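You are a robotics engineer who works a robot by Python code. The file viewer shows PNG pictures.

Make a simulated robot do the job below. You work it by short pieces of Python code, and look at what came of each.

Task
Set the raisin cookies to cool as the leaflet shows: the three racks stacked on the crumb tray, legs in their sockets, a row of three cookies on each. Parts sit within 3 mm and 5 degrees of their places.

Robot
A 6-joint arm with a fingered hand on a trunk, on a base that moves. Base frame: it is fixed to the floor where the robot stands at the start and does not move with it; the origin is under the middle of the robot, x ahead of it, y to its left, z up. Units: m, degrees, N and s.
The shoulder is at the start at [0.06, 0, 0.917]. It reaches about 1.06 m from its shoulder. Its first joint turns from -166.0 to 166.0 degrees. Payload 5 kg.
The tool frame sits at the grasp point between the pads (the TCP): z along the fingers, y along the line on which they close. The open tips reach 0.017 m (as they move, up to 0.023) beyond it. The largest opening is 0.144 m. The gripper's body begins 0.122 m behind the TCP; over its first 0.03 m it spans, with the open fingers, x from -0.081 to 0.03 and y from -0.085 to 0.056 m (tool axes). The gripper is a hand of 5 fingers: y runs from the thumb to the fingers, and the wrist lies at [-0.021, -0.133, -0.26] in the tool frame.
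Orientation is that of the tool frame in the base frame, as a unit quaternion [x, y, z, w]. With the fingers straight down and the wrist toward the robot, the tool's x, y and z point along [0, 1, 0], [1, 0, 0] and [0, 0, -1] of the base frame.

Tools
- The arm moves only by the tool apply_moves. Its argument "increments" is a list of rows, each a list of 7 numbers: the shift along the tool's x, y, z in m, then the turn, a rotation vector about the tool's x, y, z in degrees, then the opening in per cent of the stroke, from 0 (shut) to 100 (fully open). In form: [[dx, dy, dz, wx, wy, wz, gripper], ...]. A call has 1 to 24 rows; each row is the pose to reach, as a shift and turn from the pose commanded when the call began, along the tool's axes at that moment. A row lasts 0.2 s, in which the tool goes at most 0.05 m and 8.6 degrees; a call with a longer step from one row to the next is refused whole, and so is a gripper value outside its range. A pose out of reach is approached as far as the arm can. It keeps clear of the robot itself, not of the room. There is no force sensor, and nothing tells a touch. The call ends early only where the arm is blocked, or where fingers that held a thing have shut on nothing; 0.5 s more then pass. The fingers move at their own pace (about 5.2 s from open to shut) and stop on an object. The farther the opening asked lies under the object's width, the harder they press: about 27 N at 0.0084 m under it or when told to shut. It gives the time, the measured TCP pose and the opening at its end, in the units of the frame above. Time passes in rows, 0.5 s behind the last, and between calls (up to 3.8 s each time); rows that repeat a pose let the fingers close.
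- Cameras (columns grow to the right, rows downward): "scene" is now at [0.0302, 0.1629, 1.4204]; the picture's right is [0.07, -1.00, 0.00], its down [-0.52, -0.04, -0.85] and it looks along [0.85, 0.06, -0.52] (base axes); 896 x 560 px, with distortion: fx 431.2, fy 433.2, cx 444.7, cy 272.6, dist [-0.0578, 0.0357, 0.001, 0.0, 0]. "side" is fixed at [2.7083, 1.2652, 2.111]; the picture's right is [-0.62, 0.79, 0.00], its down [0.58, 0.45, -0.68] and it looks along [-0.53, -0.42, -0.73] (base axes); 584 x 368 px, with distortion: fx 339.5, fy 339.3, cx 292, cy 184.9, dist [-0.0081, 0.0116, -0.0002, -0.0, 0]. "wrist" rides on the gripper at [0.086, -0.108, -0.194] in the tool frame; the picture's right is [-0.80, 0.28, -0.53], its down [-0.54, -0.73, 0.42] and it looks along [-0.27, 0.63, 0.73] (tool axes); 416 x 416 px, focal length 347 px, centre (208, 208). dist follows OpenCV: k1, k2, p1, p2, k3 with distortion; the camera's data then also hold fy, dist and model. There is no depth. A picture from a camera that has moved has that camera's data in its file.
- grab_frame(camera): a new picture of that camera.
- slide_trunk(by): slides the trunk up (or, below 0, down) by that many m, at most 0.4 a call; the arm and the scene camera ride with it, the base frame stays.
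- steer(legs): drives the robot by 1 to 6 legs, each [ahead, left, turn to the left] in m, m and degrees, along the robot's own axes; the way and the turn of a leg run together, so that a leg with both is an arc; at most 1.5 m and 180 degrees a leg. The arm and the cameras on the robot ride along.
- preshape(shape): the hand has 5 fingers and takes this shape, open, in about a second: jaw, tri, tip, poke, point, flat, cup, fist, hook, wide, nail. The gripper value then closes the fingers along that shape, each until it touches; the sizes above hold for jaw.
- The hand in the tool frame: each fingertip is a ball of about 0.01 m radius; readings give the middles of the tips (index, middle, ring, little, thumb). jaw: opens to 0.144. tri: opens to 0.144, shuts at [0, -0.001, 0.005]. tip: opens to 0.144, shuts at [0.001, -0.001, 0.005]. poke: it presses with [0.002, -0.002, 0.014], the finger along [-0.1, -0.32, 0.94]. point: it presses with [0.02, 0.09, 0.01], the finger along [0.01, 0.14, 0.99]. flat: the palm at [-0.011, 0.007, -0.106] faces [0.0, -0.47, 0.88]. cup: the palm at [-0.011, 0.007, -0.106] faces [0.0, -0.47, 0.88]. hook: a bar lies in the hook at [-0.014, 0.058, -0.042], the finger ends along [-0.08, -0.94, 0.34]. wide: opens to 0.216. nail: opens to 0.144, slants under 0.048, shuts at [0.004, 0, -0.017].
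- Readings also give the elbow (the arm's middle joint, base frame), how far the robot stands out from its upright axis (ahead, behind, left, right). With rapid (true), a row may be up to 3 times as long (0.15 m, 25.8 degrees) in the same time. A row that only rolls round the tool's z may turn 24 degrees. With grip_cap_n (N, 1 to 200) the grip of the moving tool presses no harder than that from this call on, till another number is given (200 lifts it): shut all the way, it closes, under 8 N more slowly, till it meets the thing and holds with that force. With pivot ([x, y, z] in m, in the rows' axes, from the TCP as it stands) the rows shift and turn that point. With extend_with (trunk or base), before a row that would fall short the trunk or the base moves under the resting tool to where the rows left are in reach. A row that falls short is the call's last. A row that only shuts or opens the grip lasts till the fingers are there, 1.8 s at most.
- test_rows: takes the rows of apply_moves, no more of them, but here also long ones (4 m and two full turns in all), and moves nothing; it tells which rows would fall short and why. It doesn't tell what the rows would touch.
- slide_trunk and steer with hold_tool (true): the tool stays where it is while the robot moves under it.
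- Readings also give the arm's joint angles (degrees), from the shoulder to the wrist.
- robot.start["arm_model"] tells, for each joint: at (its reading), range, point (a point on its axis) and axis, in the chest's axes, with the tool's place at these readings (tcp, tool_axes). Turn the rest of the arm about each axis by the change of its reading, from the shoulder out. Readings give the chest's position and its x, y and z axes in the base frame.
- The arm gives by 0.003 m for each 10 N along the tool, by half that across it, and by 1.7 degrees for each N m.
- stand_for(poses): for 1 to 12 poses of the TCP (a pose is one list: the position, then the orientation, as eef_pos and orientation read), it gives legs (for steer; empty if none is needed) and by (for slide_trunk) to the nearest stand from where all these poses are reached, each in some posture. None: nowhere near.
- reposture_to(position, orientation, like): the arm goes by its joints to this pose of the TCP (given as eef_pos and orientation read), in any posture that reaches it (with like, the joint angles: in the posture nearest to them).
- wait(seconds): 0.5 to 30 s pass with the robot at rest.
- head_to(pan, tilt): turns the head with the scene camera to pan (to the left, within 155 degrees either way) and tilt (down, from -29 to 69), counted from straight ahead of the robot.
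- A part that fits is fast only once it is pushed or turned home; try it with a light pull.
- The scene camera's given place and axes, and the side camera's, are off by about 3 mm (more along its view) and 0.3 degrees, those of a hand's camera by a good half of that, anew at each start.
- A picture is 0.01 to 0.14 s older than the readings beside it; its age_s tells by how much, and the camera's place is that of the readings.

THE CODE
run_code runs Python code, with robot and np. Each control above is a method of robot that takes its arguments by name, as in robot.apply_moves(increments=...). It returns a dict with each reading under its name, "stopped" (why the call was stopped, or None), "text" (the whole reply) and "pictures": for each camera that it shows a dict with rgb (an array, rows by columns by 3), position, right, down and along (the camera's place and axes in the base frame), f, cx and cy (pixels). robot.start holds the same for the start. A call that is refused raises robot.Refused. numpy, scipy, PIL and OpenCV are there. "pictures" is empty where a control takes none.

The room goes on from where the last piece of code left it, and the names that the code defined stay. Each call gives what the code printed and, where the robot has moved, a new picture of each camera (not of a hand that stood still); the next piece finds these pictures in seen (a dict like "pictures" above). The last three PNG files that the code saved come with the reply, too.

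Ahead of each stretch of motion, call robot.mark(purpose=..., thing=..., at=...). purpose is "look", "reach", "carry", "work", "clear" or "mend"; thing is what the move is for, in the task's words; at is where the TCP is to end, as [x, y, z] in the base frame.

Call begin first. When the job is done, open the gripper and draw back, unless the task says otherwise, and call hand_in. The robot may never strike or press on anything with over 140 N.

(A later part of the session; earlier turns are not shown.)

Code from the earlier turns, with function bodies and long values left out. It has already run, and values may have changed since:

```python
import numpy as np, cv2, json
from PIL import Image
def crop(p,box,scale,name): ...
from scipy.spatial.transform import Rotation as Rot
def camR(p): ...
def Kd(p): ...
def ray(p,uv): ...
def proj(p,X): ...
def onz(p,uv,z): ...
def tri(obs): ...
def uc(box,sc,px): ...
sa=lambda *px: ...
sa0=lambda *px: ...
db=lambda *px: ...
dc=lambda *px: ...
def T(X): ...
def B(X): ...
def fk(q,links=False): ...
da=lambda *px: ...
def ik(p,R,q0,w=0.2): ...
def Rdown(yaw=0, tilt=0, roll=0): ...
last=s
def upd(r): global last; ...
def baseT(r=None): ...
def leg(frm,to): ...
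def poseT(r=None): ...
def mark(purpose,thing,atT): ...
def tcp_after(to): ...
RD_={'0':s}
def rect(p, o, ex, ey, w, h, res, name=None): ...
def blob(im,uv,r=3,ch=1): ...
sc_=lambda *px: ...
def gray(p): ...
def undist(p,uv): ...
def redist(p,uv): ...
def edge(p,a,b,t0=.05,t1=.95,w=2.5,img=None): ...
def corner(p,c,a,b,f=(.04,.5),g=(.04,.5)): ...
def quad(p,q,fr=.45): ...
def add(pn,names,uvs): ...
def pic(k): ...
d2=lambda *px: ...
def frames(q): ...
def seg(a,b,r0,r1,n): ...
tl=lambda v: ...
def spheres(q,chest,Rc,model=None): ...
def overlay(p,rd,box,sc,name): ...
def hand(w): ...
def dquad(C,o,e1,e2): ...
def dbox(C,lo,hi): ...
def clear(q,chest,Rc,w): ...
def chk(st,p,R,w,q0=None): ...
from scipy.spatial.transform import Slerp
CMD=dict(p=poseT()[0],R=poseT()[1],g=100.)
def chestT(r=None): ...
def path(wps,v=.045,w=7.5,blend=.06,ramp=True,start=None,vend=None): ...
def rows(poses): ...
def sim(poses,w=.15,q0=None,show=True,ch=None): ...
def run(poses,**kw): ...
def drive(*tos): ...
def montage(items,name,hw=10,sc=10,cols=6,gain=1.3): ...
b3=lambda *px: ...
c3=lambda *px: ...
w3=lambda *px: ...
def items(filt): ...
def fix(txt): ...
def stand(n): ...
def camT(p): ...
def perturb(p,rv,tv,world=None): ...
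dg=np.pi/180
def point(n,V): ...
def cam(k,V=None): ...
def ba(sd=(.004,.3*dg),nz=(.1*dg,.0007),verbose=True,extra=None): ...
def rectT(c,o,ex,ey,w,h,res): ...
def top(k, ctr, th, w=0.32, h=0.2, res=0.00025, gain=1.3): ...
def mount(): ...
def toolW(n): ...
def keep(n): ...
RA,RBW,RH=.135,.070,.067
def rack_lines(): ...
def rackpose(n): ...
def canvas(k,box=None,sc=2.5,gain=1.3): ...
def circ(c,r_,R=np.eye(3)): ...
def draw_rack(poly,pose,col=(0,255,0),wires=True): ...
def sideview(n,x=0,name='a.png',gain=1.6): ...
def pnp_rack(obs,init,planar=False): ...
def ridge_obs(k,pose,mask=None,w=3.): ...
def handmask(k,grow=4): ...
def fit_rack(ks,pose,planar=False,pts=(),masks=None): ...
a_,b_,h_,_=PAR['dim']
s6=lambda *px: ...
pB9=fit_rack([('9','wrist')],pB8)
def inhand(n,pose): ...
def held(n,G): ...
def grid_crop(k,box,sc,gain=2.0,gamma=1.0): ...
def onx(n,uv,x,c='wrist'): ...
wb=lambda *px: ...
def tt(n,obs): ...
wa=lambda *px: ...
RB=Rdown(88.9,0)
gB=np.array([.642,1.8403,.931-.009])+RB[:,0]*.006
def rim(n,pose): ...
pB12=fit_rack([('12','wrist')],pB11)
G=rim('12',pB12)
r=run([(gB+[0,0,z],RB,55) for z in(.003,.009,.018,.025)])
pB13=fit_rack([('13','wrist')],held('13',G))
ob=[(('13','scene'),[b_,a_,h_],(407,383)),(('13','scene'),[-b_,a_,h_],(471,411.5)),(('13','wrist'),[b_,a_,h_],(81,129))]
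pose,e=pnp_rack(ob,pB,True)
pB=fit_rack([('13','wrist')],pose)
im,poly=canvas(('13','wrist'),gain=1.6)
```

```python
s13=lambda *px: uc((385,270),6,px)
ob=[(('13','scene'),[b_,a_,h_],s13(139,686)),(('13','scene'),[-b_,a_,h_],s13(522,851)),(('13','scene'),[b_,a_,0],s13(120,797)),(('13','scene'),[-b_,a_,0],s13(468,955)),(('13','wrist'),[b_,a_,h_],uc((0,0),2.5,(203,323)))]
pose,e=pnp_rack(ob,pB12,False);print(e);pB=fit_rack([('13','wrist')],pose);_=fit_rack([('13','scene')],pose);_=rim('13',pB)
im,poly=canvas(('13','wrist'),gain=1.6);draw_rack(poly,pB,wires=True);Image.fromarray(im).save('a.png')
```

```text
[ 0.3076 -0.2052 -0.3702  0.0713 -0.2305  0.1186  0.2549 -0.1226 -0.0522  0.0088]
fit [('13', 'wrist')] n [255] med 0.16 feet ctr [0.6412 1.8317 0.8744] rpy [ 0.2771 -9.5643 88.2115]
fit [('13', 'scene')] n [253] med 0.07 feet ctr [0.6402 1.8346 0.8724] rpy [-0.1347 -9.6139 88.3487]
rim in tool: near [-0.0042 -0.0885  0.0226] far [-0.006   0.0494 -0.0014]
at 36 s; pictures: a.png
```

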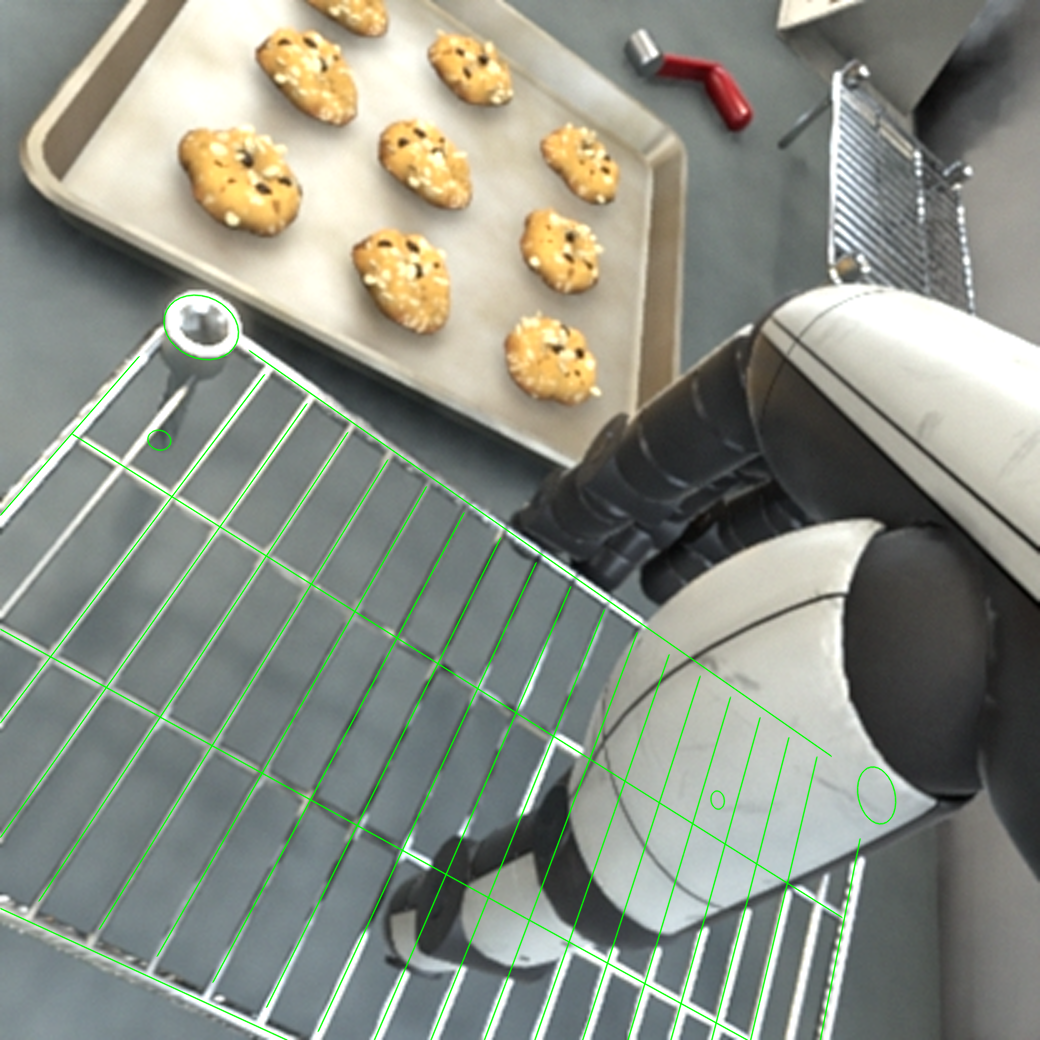

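```python
Image.fromarray(np.vstack([np.hstack([grid_crop((n,'wrist'),(210,90,340,220),5,1.6,.7) for n in ns]) for ns in(('3','5'),('7','11'))])).save('a.png')
Image.fromarray(grid_crop(('3','scene'),(770,90,896,300),6,1.3,.7)).save('b.png')
Image.fromarray(grid_crop(('4','side'),(235,0,325,85),12,1.3,.8)).save('c.png')
```

```text
at 36 s; pictures: a.png, b.png, c.png
```

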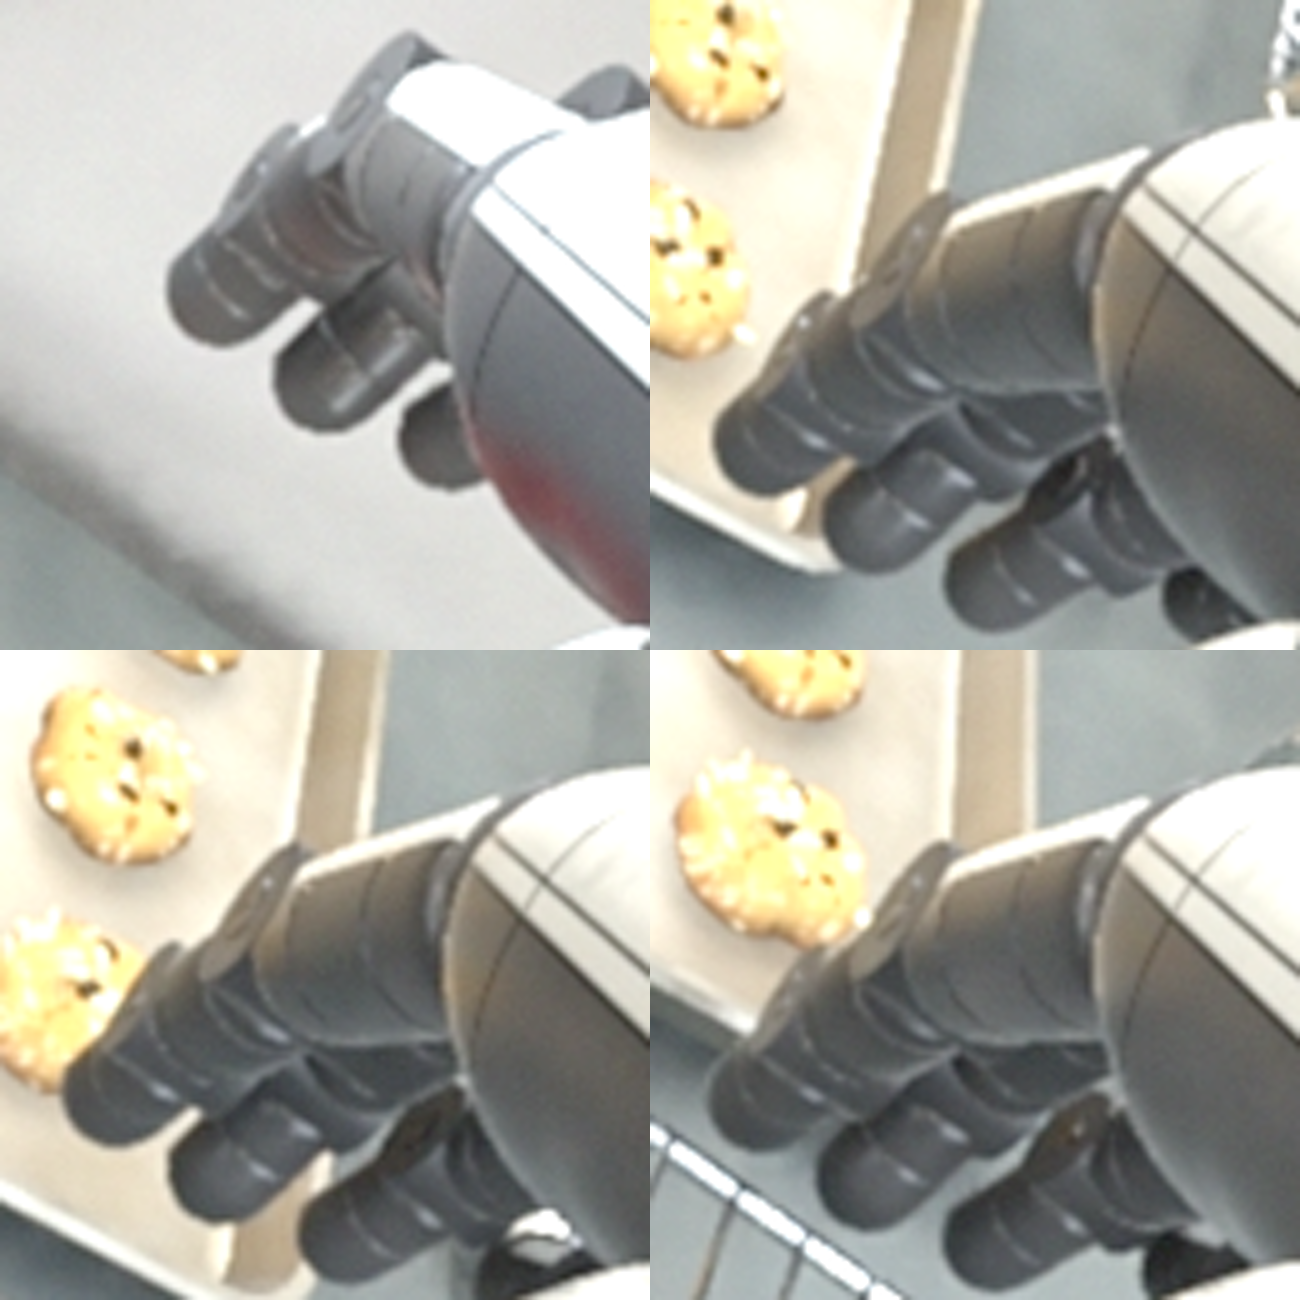

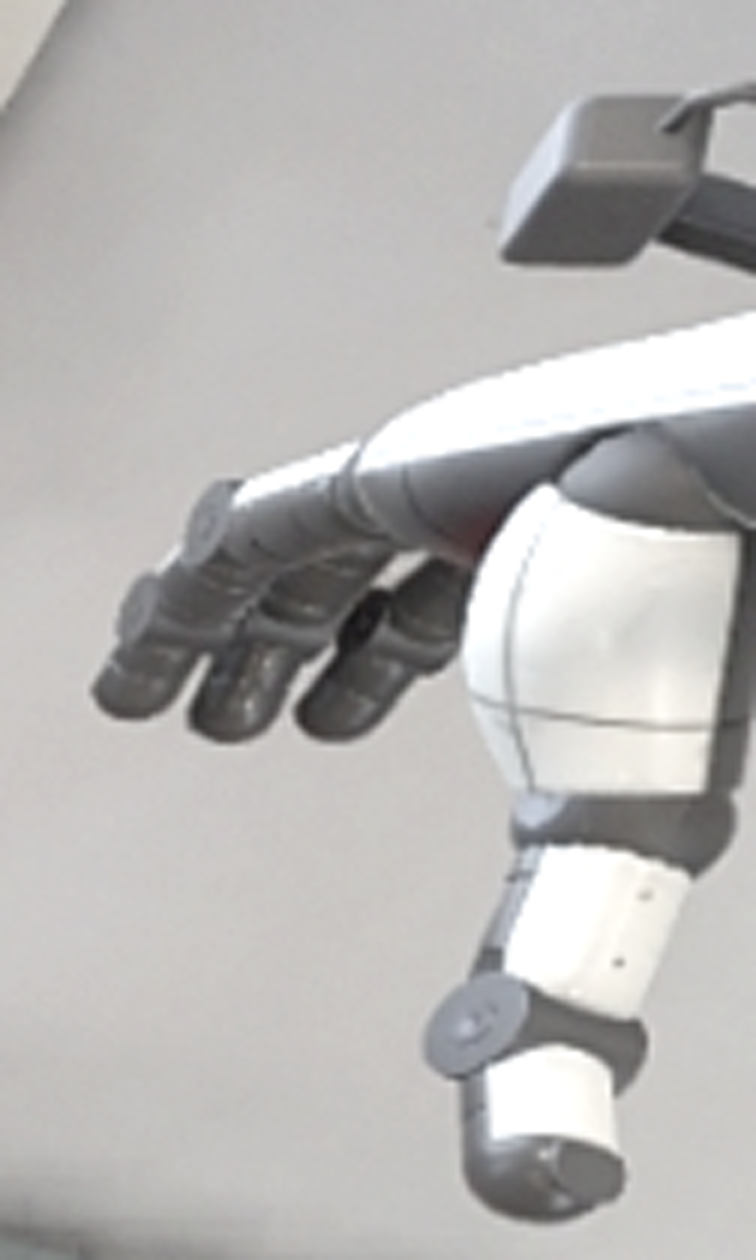

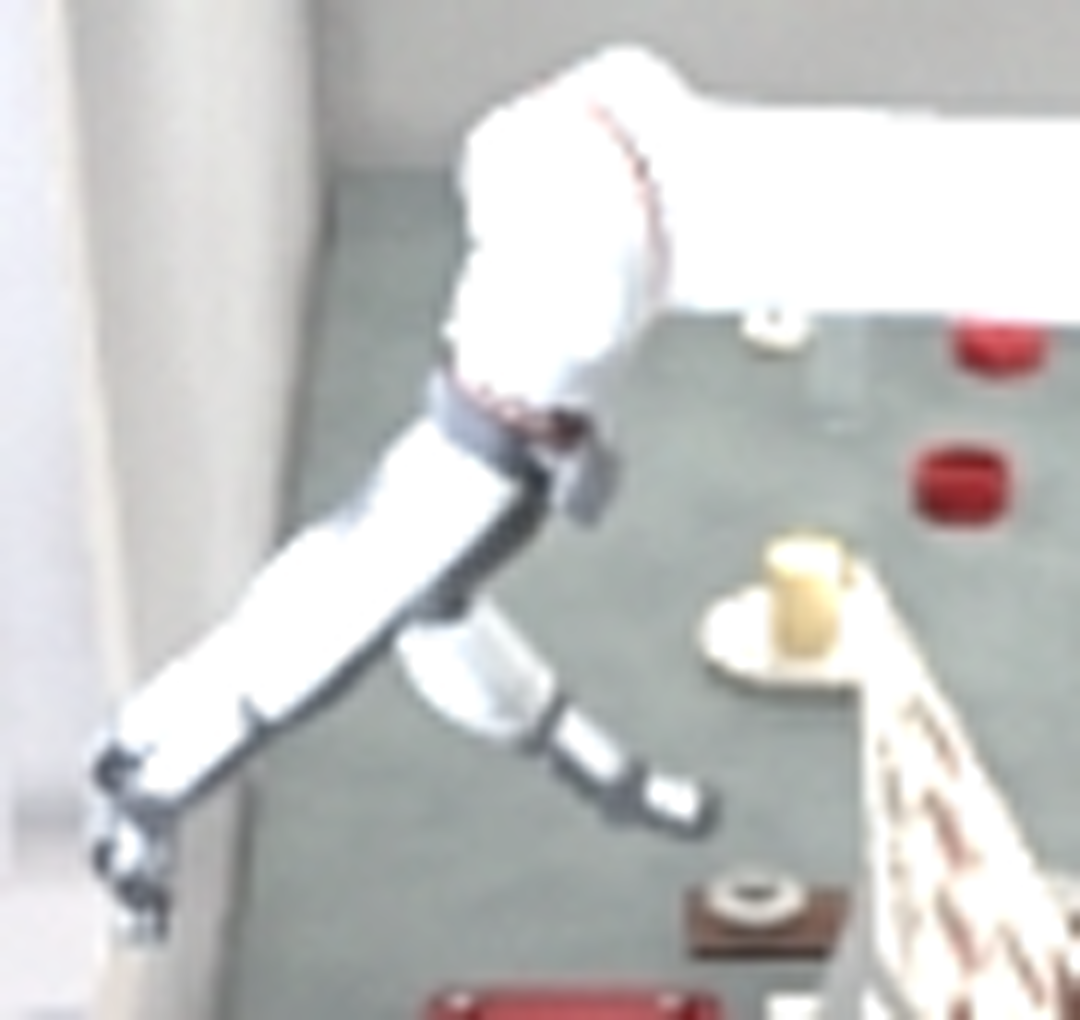

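```python
piv=pB[0]+pB[1]@[-b_,0,0];ax=pB[1][:,1]
p0=CMD['p'].copy();Rs=CMD['R'].copy();ps=[]
for a in(3,6,8.5):
    Rr=Rot.from_rotvec(ax*a*dg).as_matrix();ps.append((piv+Rr@(p0-piv)+[0,0,.002*a/8.5],Rr@Rs,55))
print('rack would be',Rot.from_matrix(Rr@pB[1]).as_euler('xyz',degrees=True),ps[-1][0])
p1,R1,_=ps[-1]
RB=Rdown(88.3,2);gB=np.array([.641,1.8325-.018,.931-.011])+RB[:,0]*.008
up=gB+[0,0,.035];sl=Slerp([0,1],Rot.from_matrix([R1,RB]))
ps+=[(p1+[0,0,.001],R1,72),(p1+[0,0,.004],R1,78),(p1+[0,0,.012],R1,84),(p1+[0,0,.02],sl(.1).as_matrix(),87)]
p2=ps[-1][0]
ps+=[(p2+(up-p2)*t,sl(.1+.9*t).as_matrix(),87) for t in(.2,.45,.7,.9,1)]
q=sim(ps,w=.19,show=False)
mark('mend','rack',up)
r=run(ps);print(r['fingertips'])
```

```text
rack would be [ 0.2733 -1.0644 88.2525] [0.6363 1.8519 0.9379]
rows 12 min clear (0.047, 'pressleaf', 17, 11) max joint step 6.6 ik err 0.0 end q [ -23.   20.    0.  117.   42.   47. -120.]
t 39.1 at [0.6326 1.8152 0.9558] err mm [-0.4  0.5  0.8] deg [0.26 0.14 0.11] w 0.1879 q [-22.7, 20.0, 0.0, 117.3, 41.6, 47.4, -120.2] chest z 1.1764
[[0.008, 0.1028, -0.0112], [-0.0155, 0.1037, -0.01], [-0.0391, 0.1039, -0.0149], [-0.0615, 0.0971, -0.0386], [-0.0007, -0.1059, -0.0103]]
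at 39 s; pictures: scene, wrist, side
```

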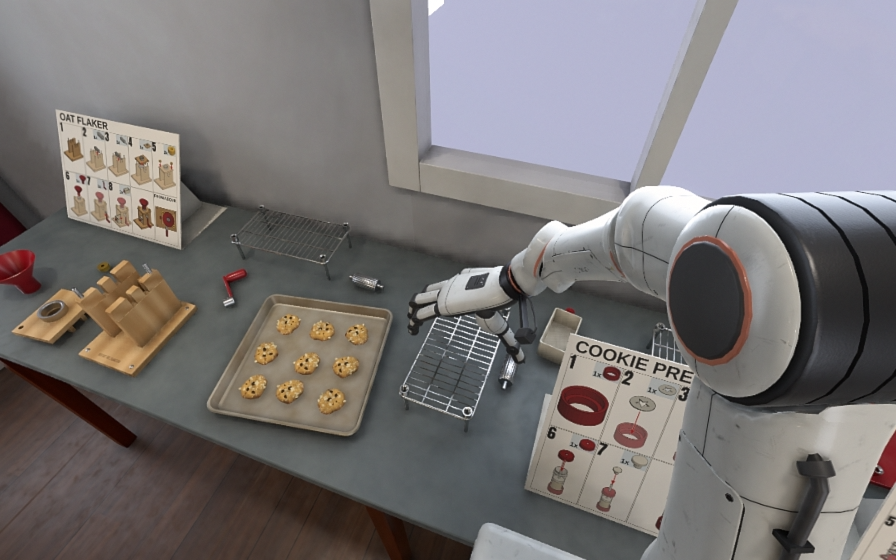

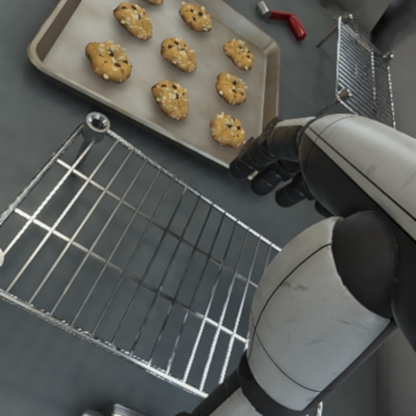

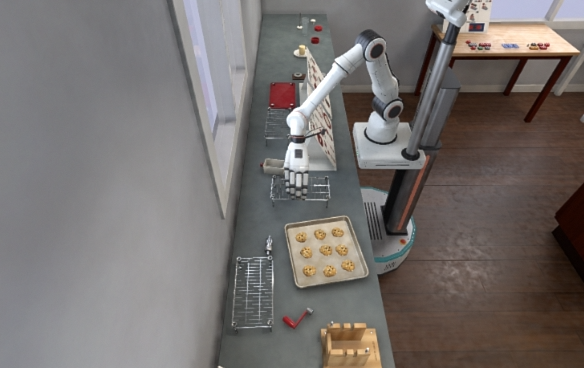

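```python
keep('14')
flat=lambda x,y,yaw,z=.864:(np.array([x,y,z]),Rot.from_euler('z',yaw,degrees=True).as_matrix())
ob=[(('14','scene'),[b_,a_,h_],(403.5,389)),(('14','scene'),[-b_,a_,h_],(467.5,411.5)),(('14','wrist'),[b_,a_,h_],(97.5,121.5))]
pose,e=pnp_rack(ob,flat(.641,1.83,88),True);print(e);pB=fit_rack([('14','wrist')],pose);_=fit_rack([('14','scene')],pB);_=rim('14',pB)
```

```text
14 tool [0.633  1.8153 0.9556] off cmd mm [0.  0.6 0.6] deg [0.24 0.06 0.12]
[ 0.7495 -1.2874 -0.4311 -0.1683 -0.4829 -0.2474]
fit [('14', 'wrist')] n [335] med 0.2 feet ctr [0.6406 1.8276 0.8641] rpy [-0.0066 -0.1388 88.4676]
fit [('14', 'scene')] n [310] med 0.09 feet ctr [0.6398 1.8298 0.8615] rpy [-0.3795 -0.0886 88.4933]
rim in tool: near [-0.0074 -0.0569  0.0264] far [-0.0072  0.083   0.0218]
at 39 s; pictures: none, as the robot has not moved
```

```python
RB=Rdown(88.4,3)
c=pB[0]+pB[1]@[0,0,RH]
gB=c-RB@[-.008,.017,-.011]-[0,0,.001]
mark('reach','rack',gB)
r=run(path([(gB,RB,87)],v=.016))
r=run([(gB,RB,55)]*2,grip_cap_n=2);print(r['fingertips'])
```

```text
t 40.3 at [0.6309 1.8096 0.9191] err mm [-1.3 -0.5 -0.9] deg [-0.08 -0.    0.01] w 0.1879 q [-22.8, 23.6, 0.0, 118.0, 45.2, 43.9, -123.5] chest z 1.1765
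t 42.1 at [0.6312 1.8094 0.9192] err mm [-0.9 -0.7 -0.8] deg [-0.03 -0.11  0.02] w 0.1523 q [-22.8, 23.6, 0.0, 117.9, 45.0, 43.9, -123.3] chest z 1.1764
[[0.0072, 0.0983, -0.0066], [-0.016, 0.075, 0.0043], [-0.0386, 0.0904, -0.0033], [-0.0611, 0.0796, -0.0264], [-0.0009, -0.0825, 0.002]]
at 42 s; pictures: scene, wrist, side
```

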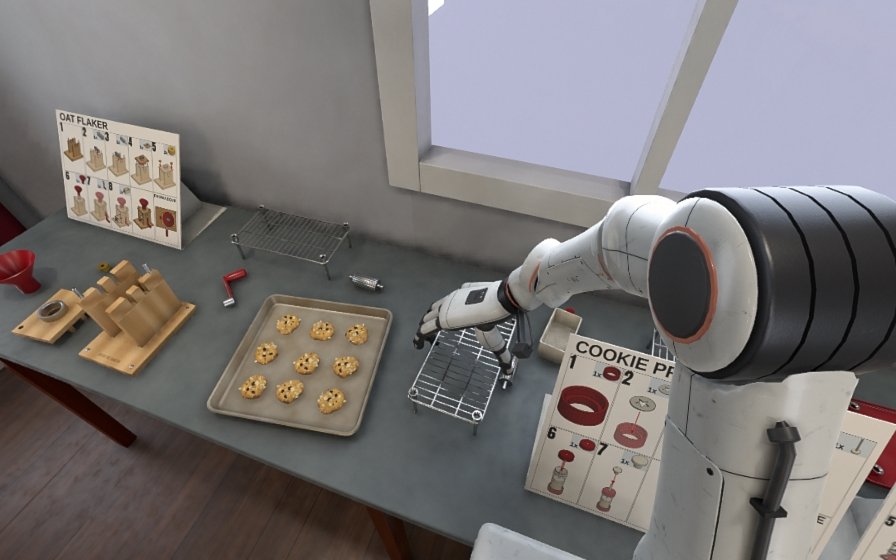

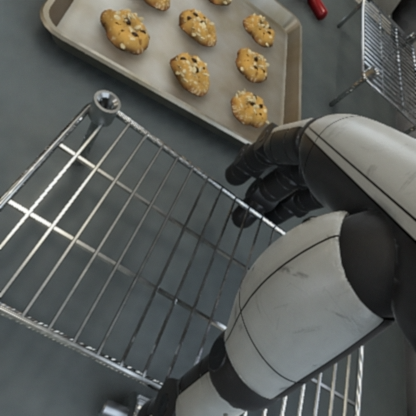

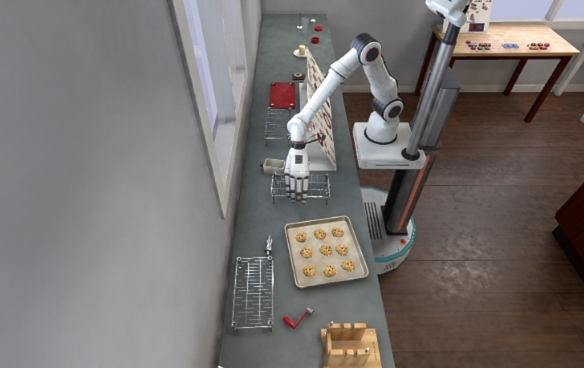

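```python
keep('15')
ob=[(('15','scene'),[b_,a_,h_],(412,393)),(('15','scene'),[-b_,a_,h_],(477,414)),(('15','wrist'),[b_,a_,h_],(106,101))]
pose,e=pnp_rack(ob,flat(.641,1.81,88),True);print(e);pB=fit_rack([('15','wrist')],pose);_=fit_rack([('15','scene')],pB);_=rim('15',pB)
r=upd(robot.wait(seconds=0.5));print(r['t'],r['grip_width'],r['fingertips'])
Image.fromarray(grid_crop(('15','wrist'),(120,100,340,416),4,1.5,.7)).save('a.png')
```

```text
15 tool [0.6326 1.8093 0.9197] off cmd mm [ 0.5 -0.8 -0.3] deg [-0.09 -0.12  0.1 ]
[ 1.7651 -2.4054  0.3866  0.1416 -0.3424 -1.0793]
fit [('15', 'wrist')] n [250] med 0.13 feet ctr [0.641  1.8086 0.8632] rpy [ 0.2707 -0.1457 88.1269]
fit [('15', 'scene')] n [216] med 0.08 feet ctr [0.6388 1.8113 0.862 ] rpy [-0.2647 -0.1815 88.1535]
rim in tool: near [-0.0082 -0.0711 -0.0065] far [-0.0091  0.0686 -0.0144]
42.6 0.1526 [[0.0072, 0.0983, -0.0066], [-0.016, 0.075, 0.0043], [-0.0386, 0.0904, -0.0033], [-0.0611, 0.0796, -0.0264], [-0.0009, -0.0825, 0.002]]
at 43 s; pictures: scene, wrist, side, a.png
```

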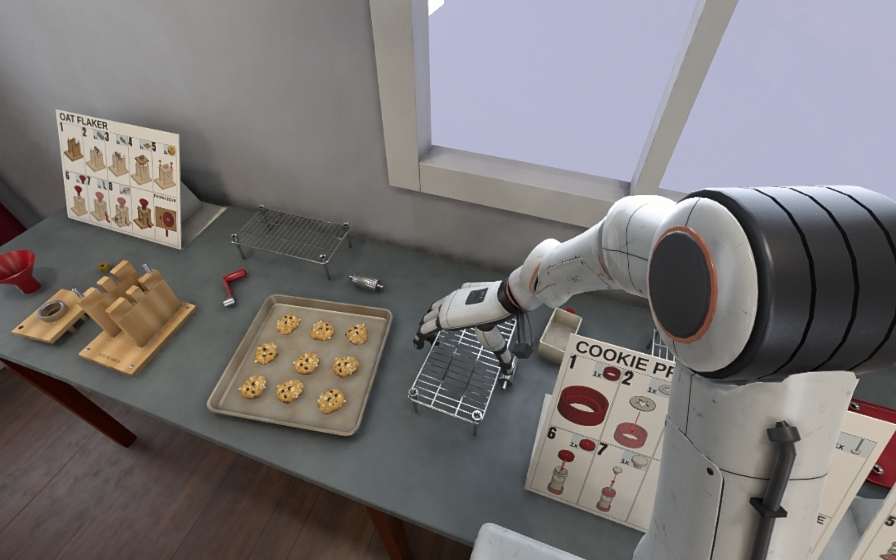

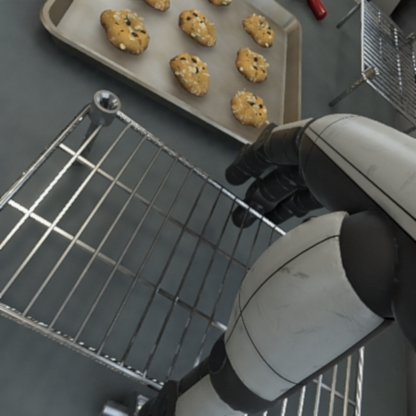

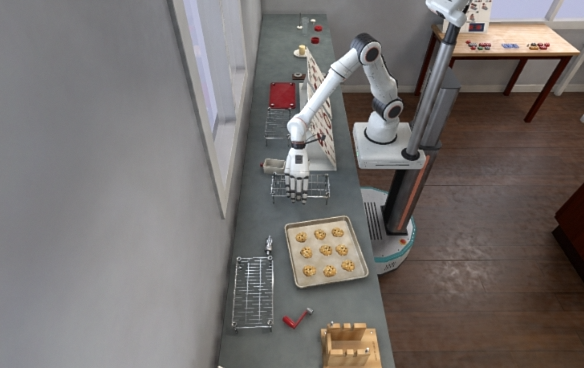

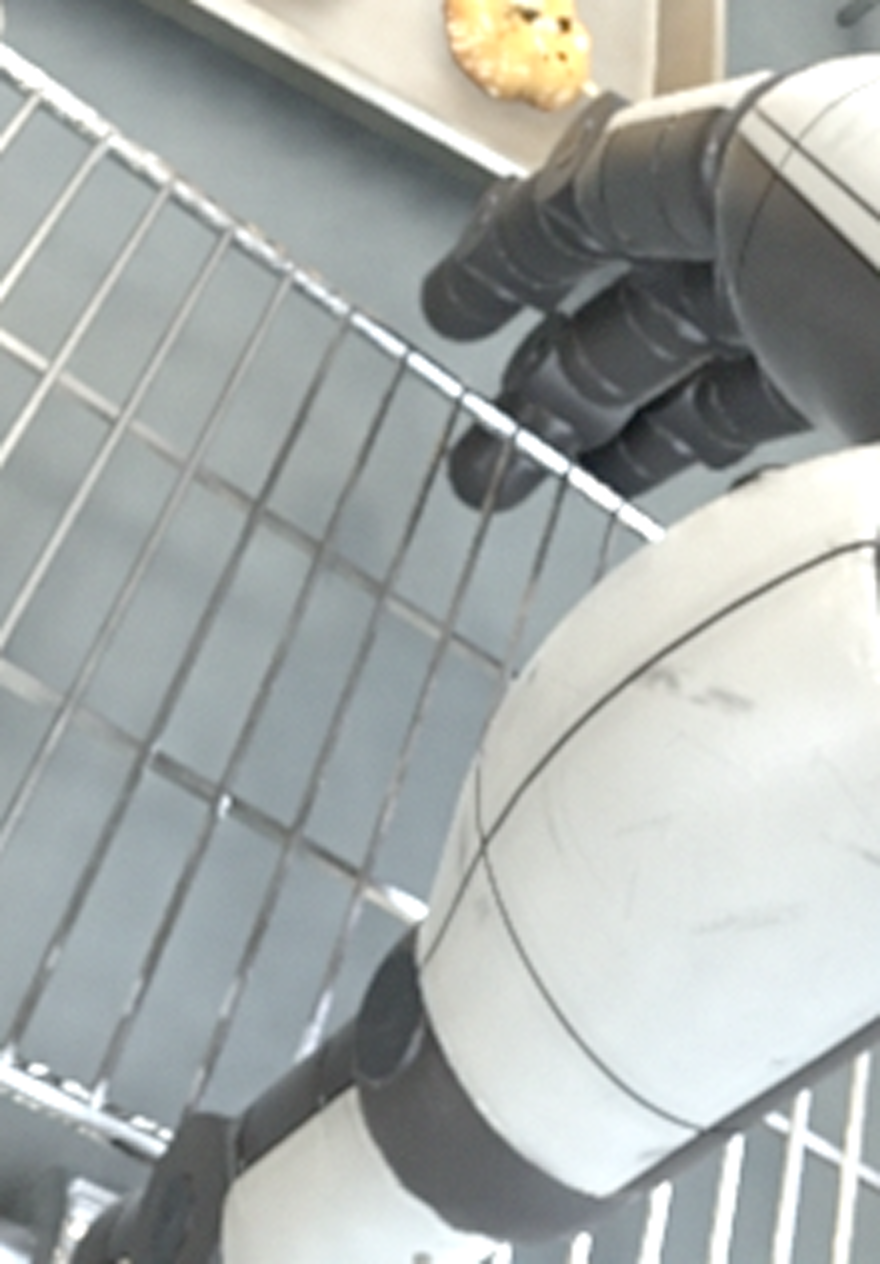

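```python
def rack_grasp(pose,tilt=3,roll=5.5,dx=-.008):
    yaw=Rot.from_matrix(pose[1]).as_euler('xyz',degrees=True)[2]
    Rt=Rdown(yaw,tilt);far=np.array([*pose[0][:2],.864])+Rot.from_euler('z',yaw,degrees=True).apply([RBW,0,RH])
    return (lambda y,z: far-Rt@[dx,y,z]),Rdown(yaw,tilt,roll)
at,RB=rack_grasp(flat(.6405,1.809,88.15))
p0=CMD['p'].copy();sl=Slerp([0,1],Rot.from_matrix([CMD['R'],RB]));p1=at(.0888,.0039)+[0,.0005,0]
ps=[(p0+(p1-p0)*[t,t,u],sl(u).as_matrix(),86) for t,u in((0,.03),(0,.06),(0,.15),(.1,.4),(.35,.7),(.65,.9),(.9,1),(1,1))]
q=sim(ps,w=.19,show=False)
mark('mend','rack',p1)
r=run(ps,grip_cap_n=10);print(r['fingertips'])
r=run([(p1,RB,75)]);print(r['fingertips'])
```

```text
rows 8 min clear (0.024, 'pressleaf', 17, 0) max joint step 2.7 ik err 0.0 end q [ -20.   24.    0.  115.   37.   53. -119.]
t 44.6 at [0.6309 1.7922 0.9405] err mm [-1.   0.9  1. ] deg [ 0.05  0.07 -0.16] w 0.1871 q [-19.4, 23.5, 0.0, 114.9, 36.7, 53.1, -119.0] chest z 1.1764
[[0.0081, 0.1041, -0.0116], [-0.0162, 0.1027, -0.0083], [-0.0393, 0.103, -0.0139], [-0.0618, 0.0992, -0.0416], [-0.0002, -0.1039, -0.0091]]
t 46.9 at [0.6305 1.7917 0.943 ] err mm [-1.4  0.4  3.5] deg [ 0.66 -0.15 -0.08] w 0.1625 q [-19.3, 23.2, 0.0, 115.2, 37.5, 53.0, -119.9] chest z 1.1765
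[[0.0078, 0.0855, 0.0007], [-0.0163, 0.0926, -0.0006], [-0.0384, 0.0919, -0.0043], [-0.0603, 0.0887, -0.0316], [-0.0004, -0.0831, -0.0004]]
at 47 s; pictures: scene, wrist, side
```

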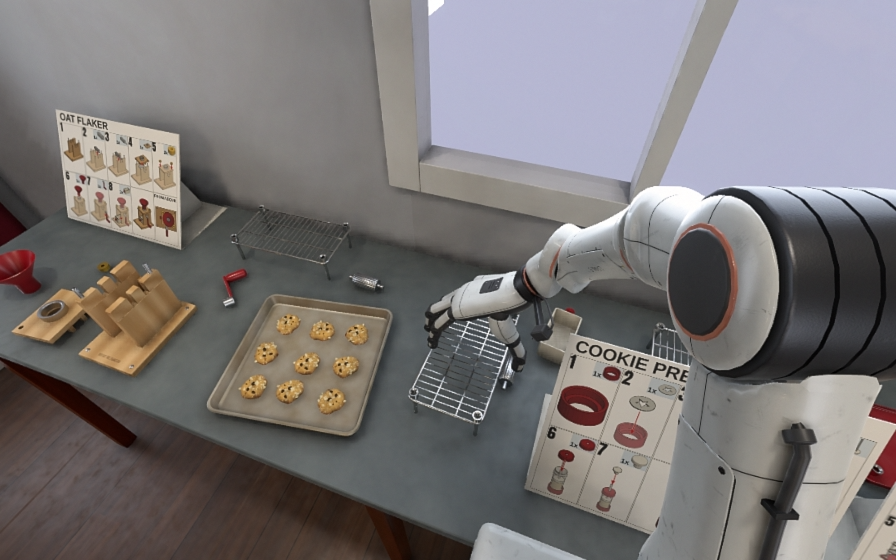

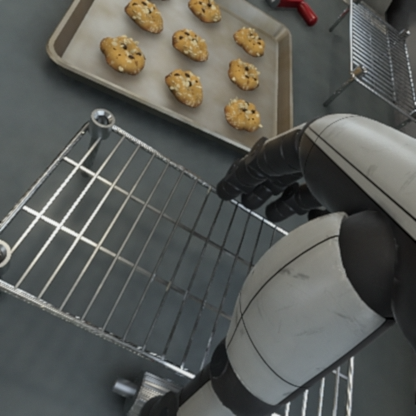

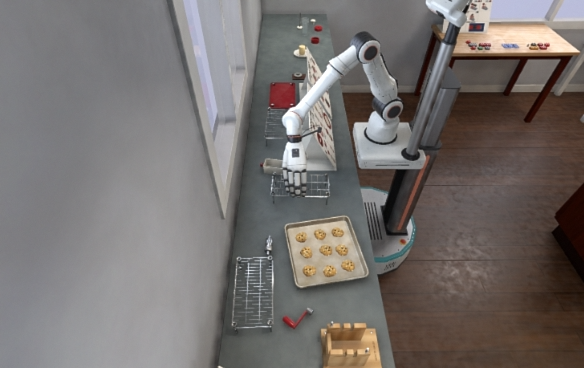

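```python
keep('16');pB=fit_rack([('16','wrist')],flat(.641,1.8086,88.13));_=fit_rack([('16','scene')],pB);_=rim('16',pB)
Image.fromarray(grid_crop(('16','wrist'),(120,100,340,416),4,1.5,.7)).save('a.png')
for n,ip in[('15',(164,398.3))]:
    a=onx(n,ip,.0112);t=np.array(RD_[n]['fingertips'][4]);d=t-a;print(n,a,np.degrees(np.arctan2(-d[1],d[2])))
print(last['text'])
```

```text
16 tool [0.6313 1.7921 0.9414] off cmd mm [-0.6  0.8  1.9] deg [ 0.61 -0.27 -0.05]
fit [('16', 'wrist')] n [268] med 0.11 feet ctr [0.6401 1.808  0.8625] rpy [ 0.4419 -0.2626 88.1395]
fit [('16', 'scene')] n [296] med 0.08 feet ctr [0.6391 1.8104 0.8615] rpy [-0.3038 -0.1931 88.0549]
rim in tool: near [-0.0101 -0.0536  0.0136] far [-0.0094  0.0863  0.0072]
15 [ 0.0112 -0.0788 -0.0262] 7.387347846194829
t: 46.9
eef_pos: [1.7979, 0.6125, 0.943]
orientation: [0.452, 0.89, 0.003, -0.051]
grip_width: 0.1625
shape: wide
fingertips: [[0.0078, 0.0855, 0.0007], [-0.0163, 0.0926, -0.0006], [-0.0384, 0.0919, -0.0043], [-0.0603, 0.0887, -0.0316], [-0.0004, -0.0831, -0.0004]]
joint angles: [-19.3, 23.2, 0.0, 115.2, 37.5, 53.0, -119.9]
elbow: [1.4698, 0.6693, 1.487]
joints allow a turn about the tool's z of: [40.0, -60.0]
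trunk travel left (down, up): [-0.585, 0.005]
robot x, y, heading: [1.2875, 0.8106, -52.5]
stands out: [0.576, 0.319, 0.4, 0.319]
chest position: [1.2895, 0.8102, 1.1765]
chest axes: [[0.6112, -0.7915, -0.0008], [0.7915, 0.6112, -0.0011], [0.0013, 0.0, 1.0]]
head pan, tilt: [20.0, 47.0]
at 47 s; pictures: a.png
```

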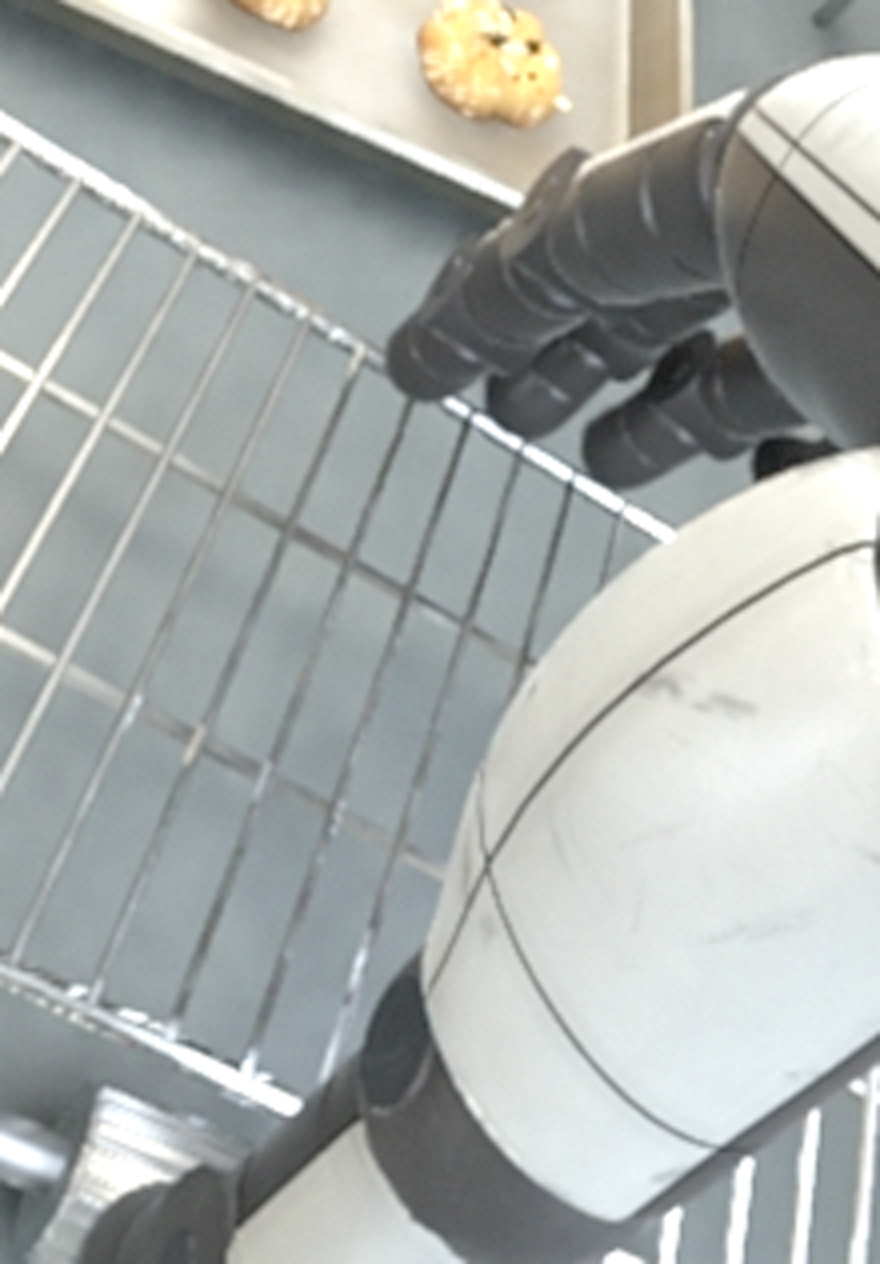

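```python
ps=[(at(y,z),RB,75) for y,z in((.087,.007),(.081,.0075),(.077,.003),(.0765,-.004),(.078,-.010),(.079,-.0135))]
mark('reach','rack',ps[-1][0])
r=run(ps,grip_cap_n=2);print(r['fingertips'])
r=run([(ps[-1][0],RB,67)]);print(r['fingertips'])
```

```text
t 48.6 at [0.6322 1.8011 0.9229] err mm [-0.   1.4  1.2] deg [-0.01 -0.08 -0.15] w 0.1625 q [-20.4, 25.9, 0.0, 114.2, 39.0, 50.9, -119.8] chest z 1.1765
[[0.0089, 0.0918, -0.0012], [-0.016, 0.091, 0.0012], [-0.0384, 0.0919, -0.0043], [-0.0603, 0.0887, -0.0316], [0.0, -0.0921, -0.0032]]
t 51.1 at [0.6321 1.8011 0.9232] err mm [-0.1  1.4  1.5] deg [-0.07 -0.23 -0.15] w 0.1451 q [-20.5, 25.9, 0.0, 114.3, 38.9, 50.9, -119.8] chest z 1.1765
[[0.0096, 0.0873, 0.0018], [-0.0151, 0.0813, 0.0067], [-0.0384, 0.0848, -0.0011], [-0.0611, 0.0779, -0.0245], [0.0001, -0.0827, 0.0026]]
at 51 s; pictures: scene, wrist, side
```

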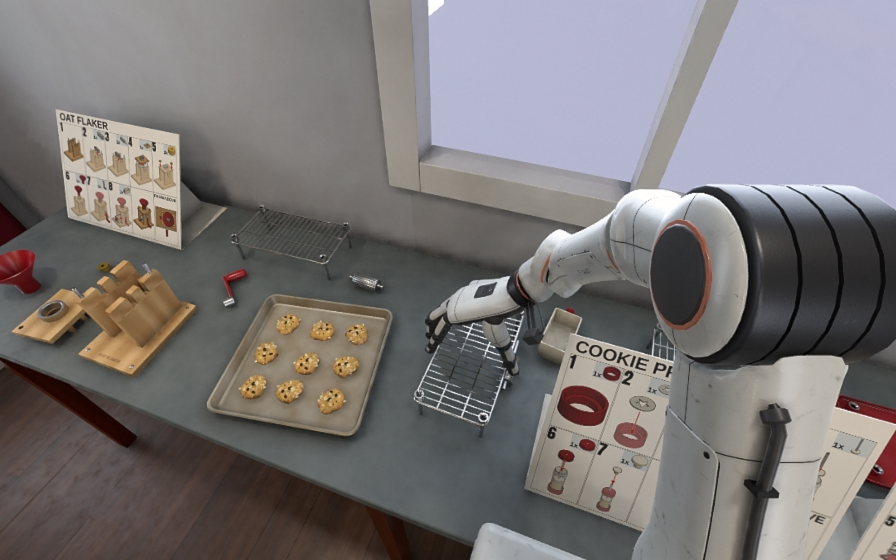

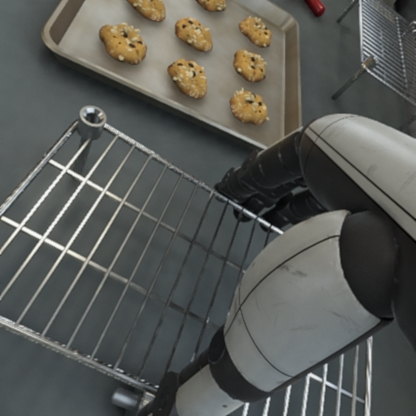

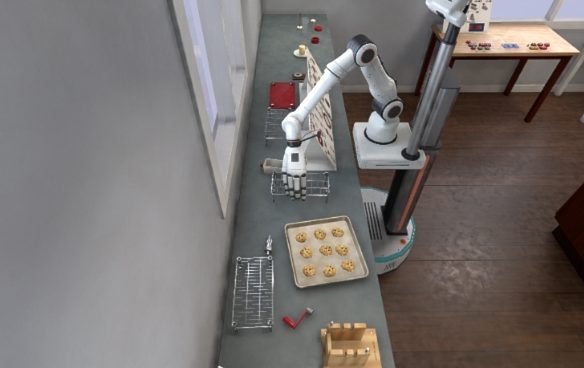

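```python
keep('17')
ob=[(('17','scene'),[b_,a_,h_],(418,395)),(('17','scene'),[-b_,a_,h_],(483.5,415.5)),(('17','wrist'),[b_,a_,h_],(93,116))]
pose,e=pnp_rack(ob,flat(.641,1.80,88),True);print(e);pB=fit_rack([('17','wrist')],pose);_=fit_rack([('17','scene')],pB);G=rim('17',pB)
def contacts(n,pose):
    G=inhand(n,pose)
    for i,t in enumerate(RD_[n]['fingertips']):
        o=G[0]+G[1]@[RBW if i<4 else -RBW,0,RH];d=G[1][:,1];v=np.array(t)-o;v-=d*(v@d)
        print(['index','middle','ring','little','thumb'][i],np.round(v*1000,1),end=' | ')
    print()
contacts('17',pB);contacts('12',pB12);contacts('9',pB9)
Image.fromarray(grid_crop(('17','wrist'),(120,100,340,416),4,1.5,.7)).save('a.png')
Image.fromarray(grid_crop(('17','scene'),(410,290,550,440),7,1.3,.7)).save('b.png')
```

```text
17 tool [0.6334 1.8004 0.9239] off cmd mm [1.2 0.7 2.3] deg [ 0.11 -0.11 -0.14]
[ 1.4422 -2.5367  0.1768  0.0608 -0.5708 -0.897 ]
fit [('17', 'wrist')] n [250] med 0.11 feet ctr [0.6408 1.7977 0.8636] rpy [ 0.2559 -0.0531 88.3679]
fit [('17', 'scene')] n [237] med 0.08 feet ctr [0.6385 1.8005 0.8624] rpy [-0.2055 -0.2765 88.3989]
rim in tool: near [-0.0079 -0.0726 -0.0037] far [-0.0064  0.0672 -0.0107]
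index [-0.9 20.2 11. ] | middle [-1.5 14.1 18.1] | ring [-1.  17.4 12.4] | little [ 0.9 10.4 -8.7] | thumb [ -0.6 -10.    5.5] | 
index [-0.  14.  12.2] | middle [ 0.   9.7 13.7] | ring [-0.1 12.5  7.6] | little [ -0.2   5.8 -15.9] | thumb [  0.2 -11.9   8.5] | 
index [ 0.1 16.  11. ] | middle [ 0.1 12.2 11.7] | ring [ 0.1 13.4  6.6] | little [ -0.1  10.3 -17.7] | thumb [-0.  -8.8  0.7] |
at 51 s; pictures: a.png, b.png
```

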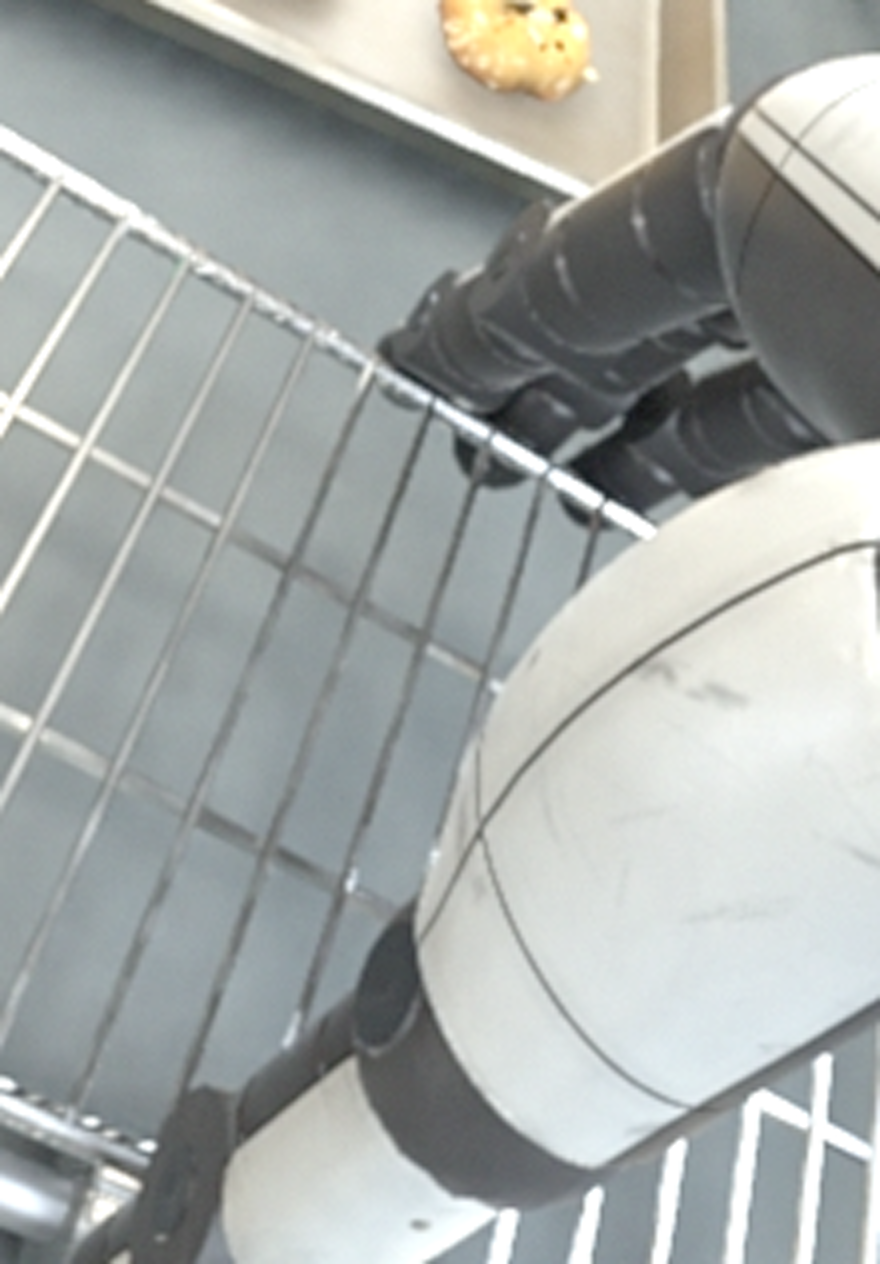

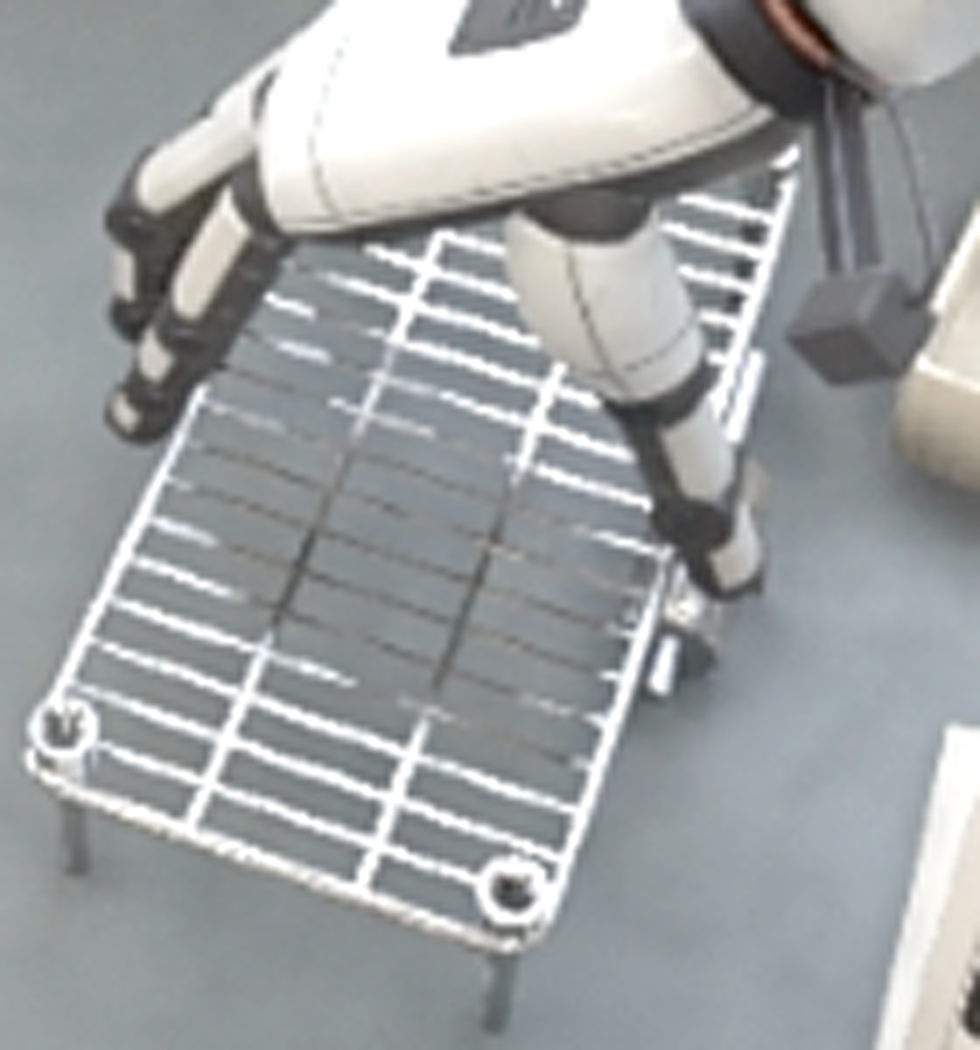

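```python
p0=CMD['p'].copy();Rs=CMD['R'].copy()
RH_=Rdown(88.4,15)
ps=[(p0+[0,0,z],Rs,78) for z in(.0005,.001,.004)]
ps+=path([(p0+[0,.005,.04],Rdown(88.4,6,3),78),([.622,1.845,.995],RH_,78)],v=.03,start=ps[-1],blend=.02)
q=sim(ps,w=.17,show=False)
mark('mend','rack',ps[-1][0])
r=run(ps,grip_cap_n=10)
r=upd(robot.preshape(shape='hook'));CMD['g']=100.;print(r['text'])
```

```text
rows 7 min clear (0.035, 'pressleaf', 17, 0) max joint step 13.1 ik err 0.0 end q [-33.  19.   0. 109.  14.  50. -87.]
t 54.0 at [0.6224 1.8455 0.9965] err mm [0.4 0.5 1.5] deg [-0.06  0.01 -0.09] w 0.1689 q [-33.1, 18.4, 0.0, 108.6, 13.4, 50.6, -87.0] chest z 1.1764
t: 55.6
eef_pos: [1.835, 0.6521, 0.9961]
orientation: [0.446, 0.885, -0.116, -0.059]
grip_width: 0.0398
shape: hook
fingertips: [[0.0114, 0.0473, -0.023], [-0.0138, 0.0548, -0.0143], [-0.0402, 0.0477, -0.0208], [-0.0672, 0.0341, -0.0394], [0.0705, 0.0699, -0.0606]]
joint angles: [-33.0, 18.4, 0.0, 108.7, 13.7, 50.5, -87.3]
elbow: [1.464, 0.7102, 1.4981]
trunk travel left (down, up): [-0.585, 0.005]
robot x, y, heading: [1.2875, 0.8106, -52.5]
stands out: [0.551, 0.319, 0.458, 0.319]
chest position: [1.2897, 0.8104, 1.1764]
chest axes: [[0.6112, -0.7915, -0.0008], [0.7915, 0.6112, -0.0013], [0.0015, 0.0002, 1.0]]
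head pan, tilt: [20.0, 47.0]
at 56 s; pictures: scene, wrist, side
```

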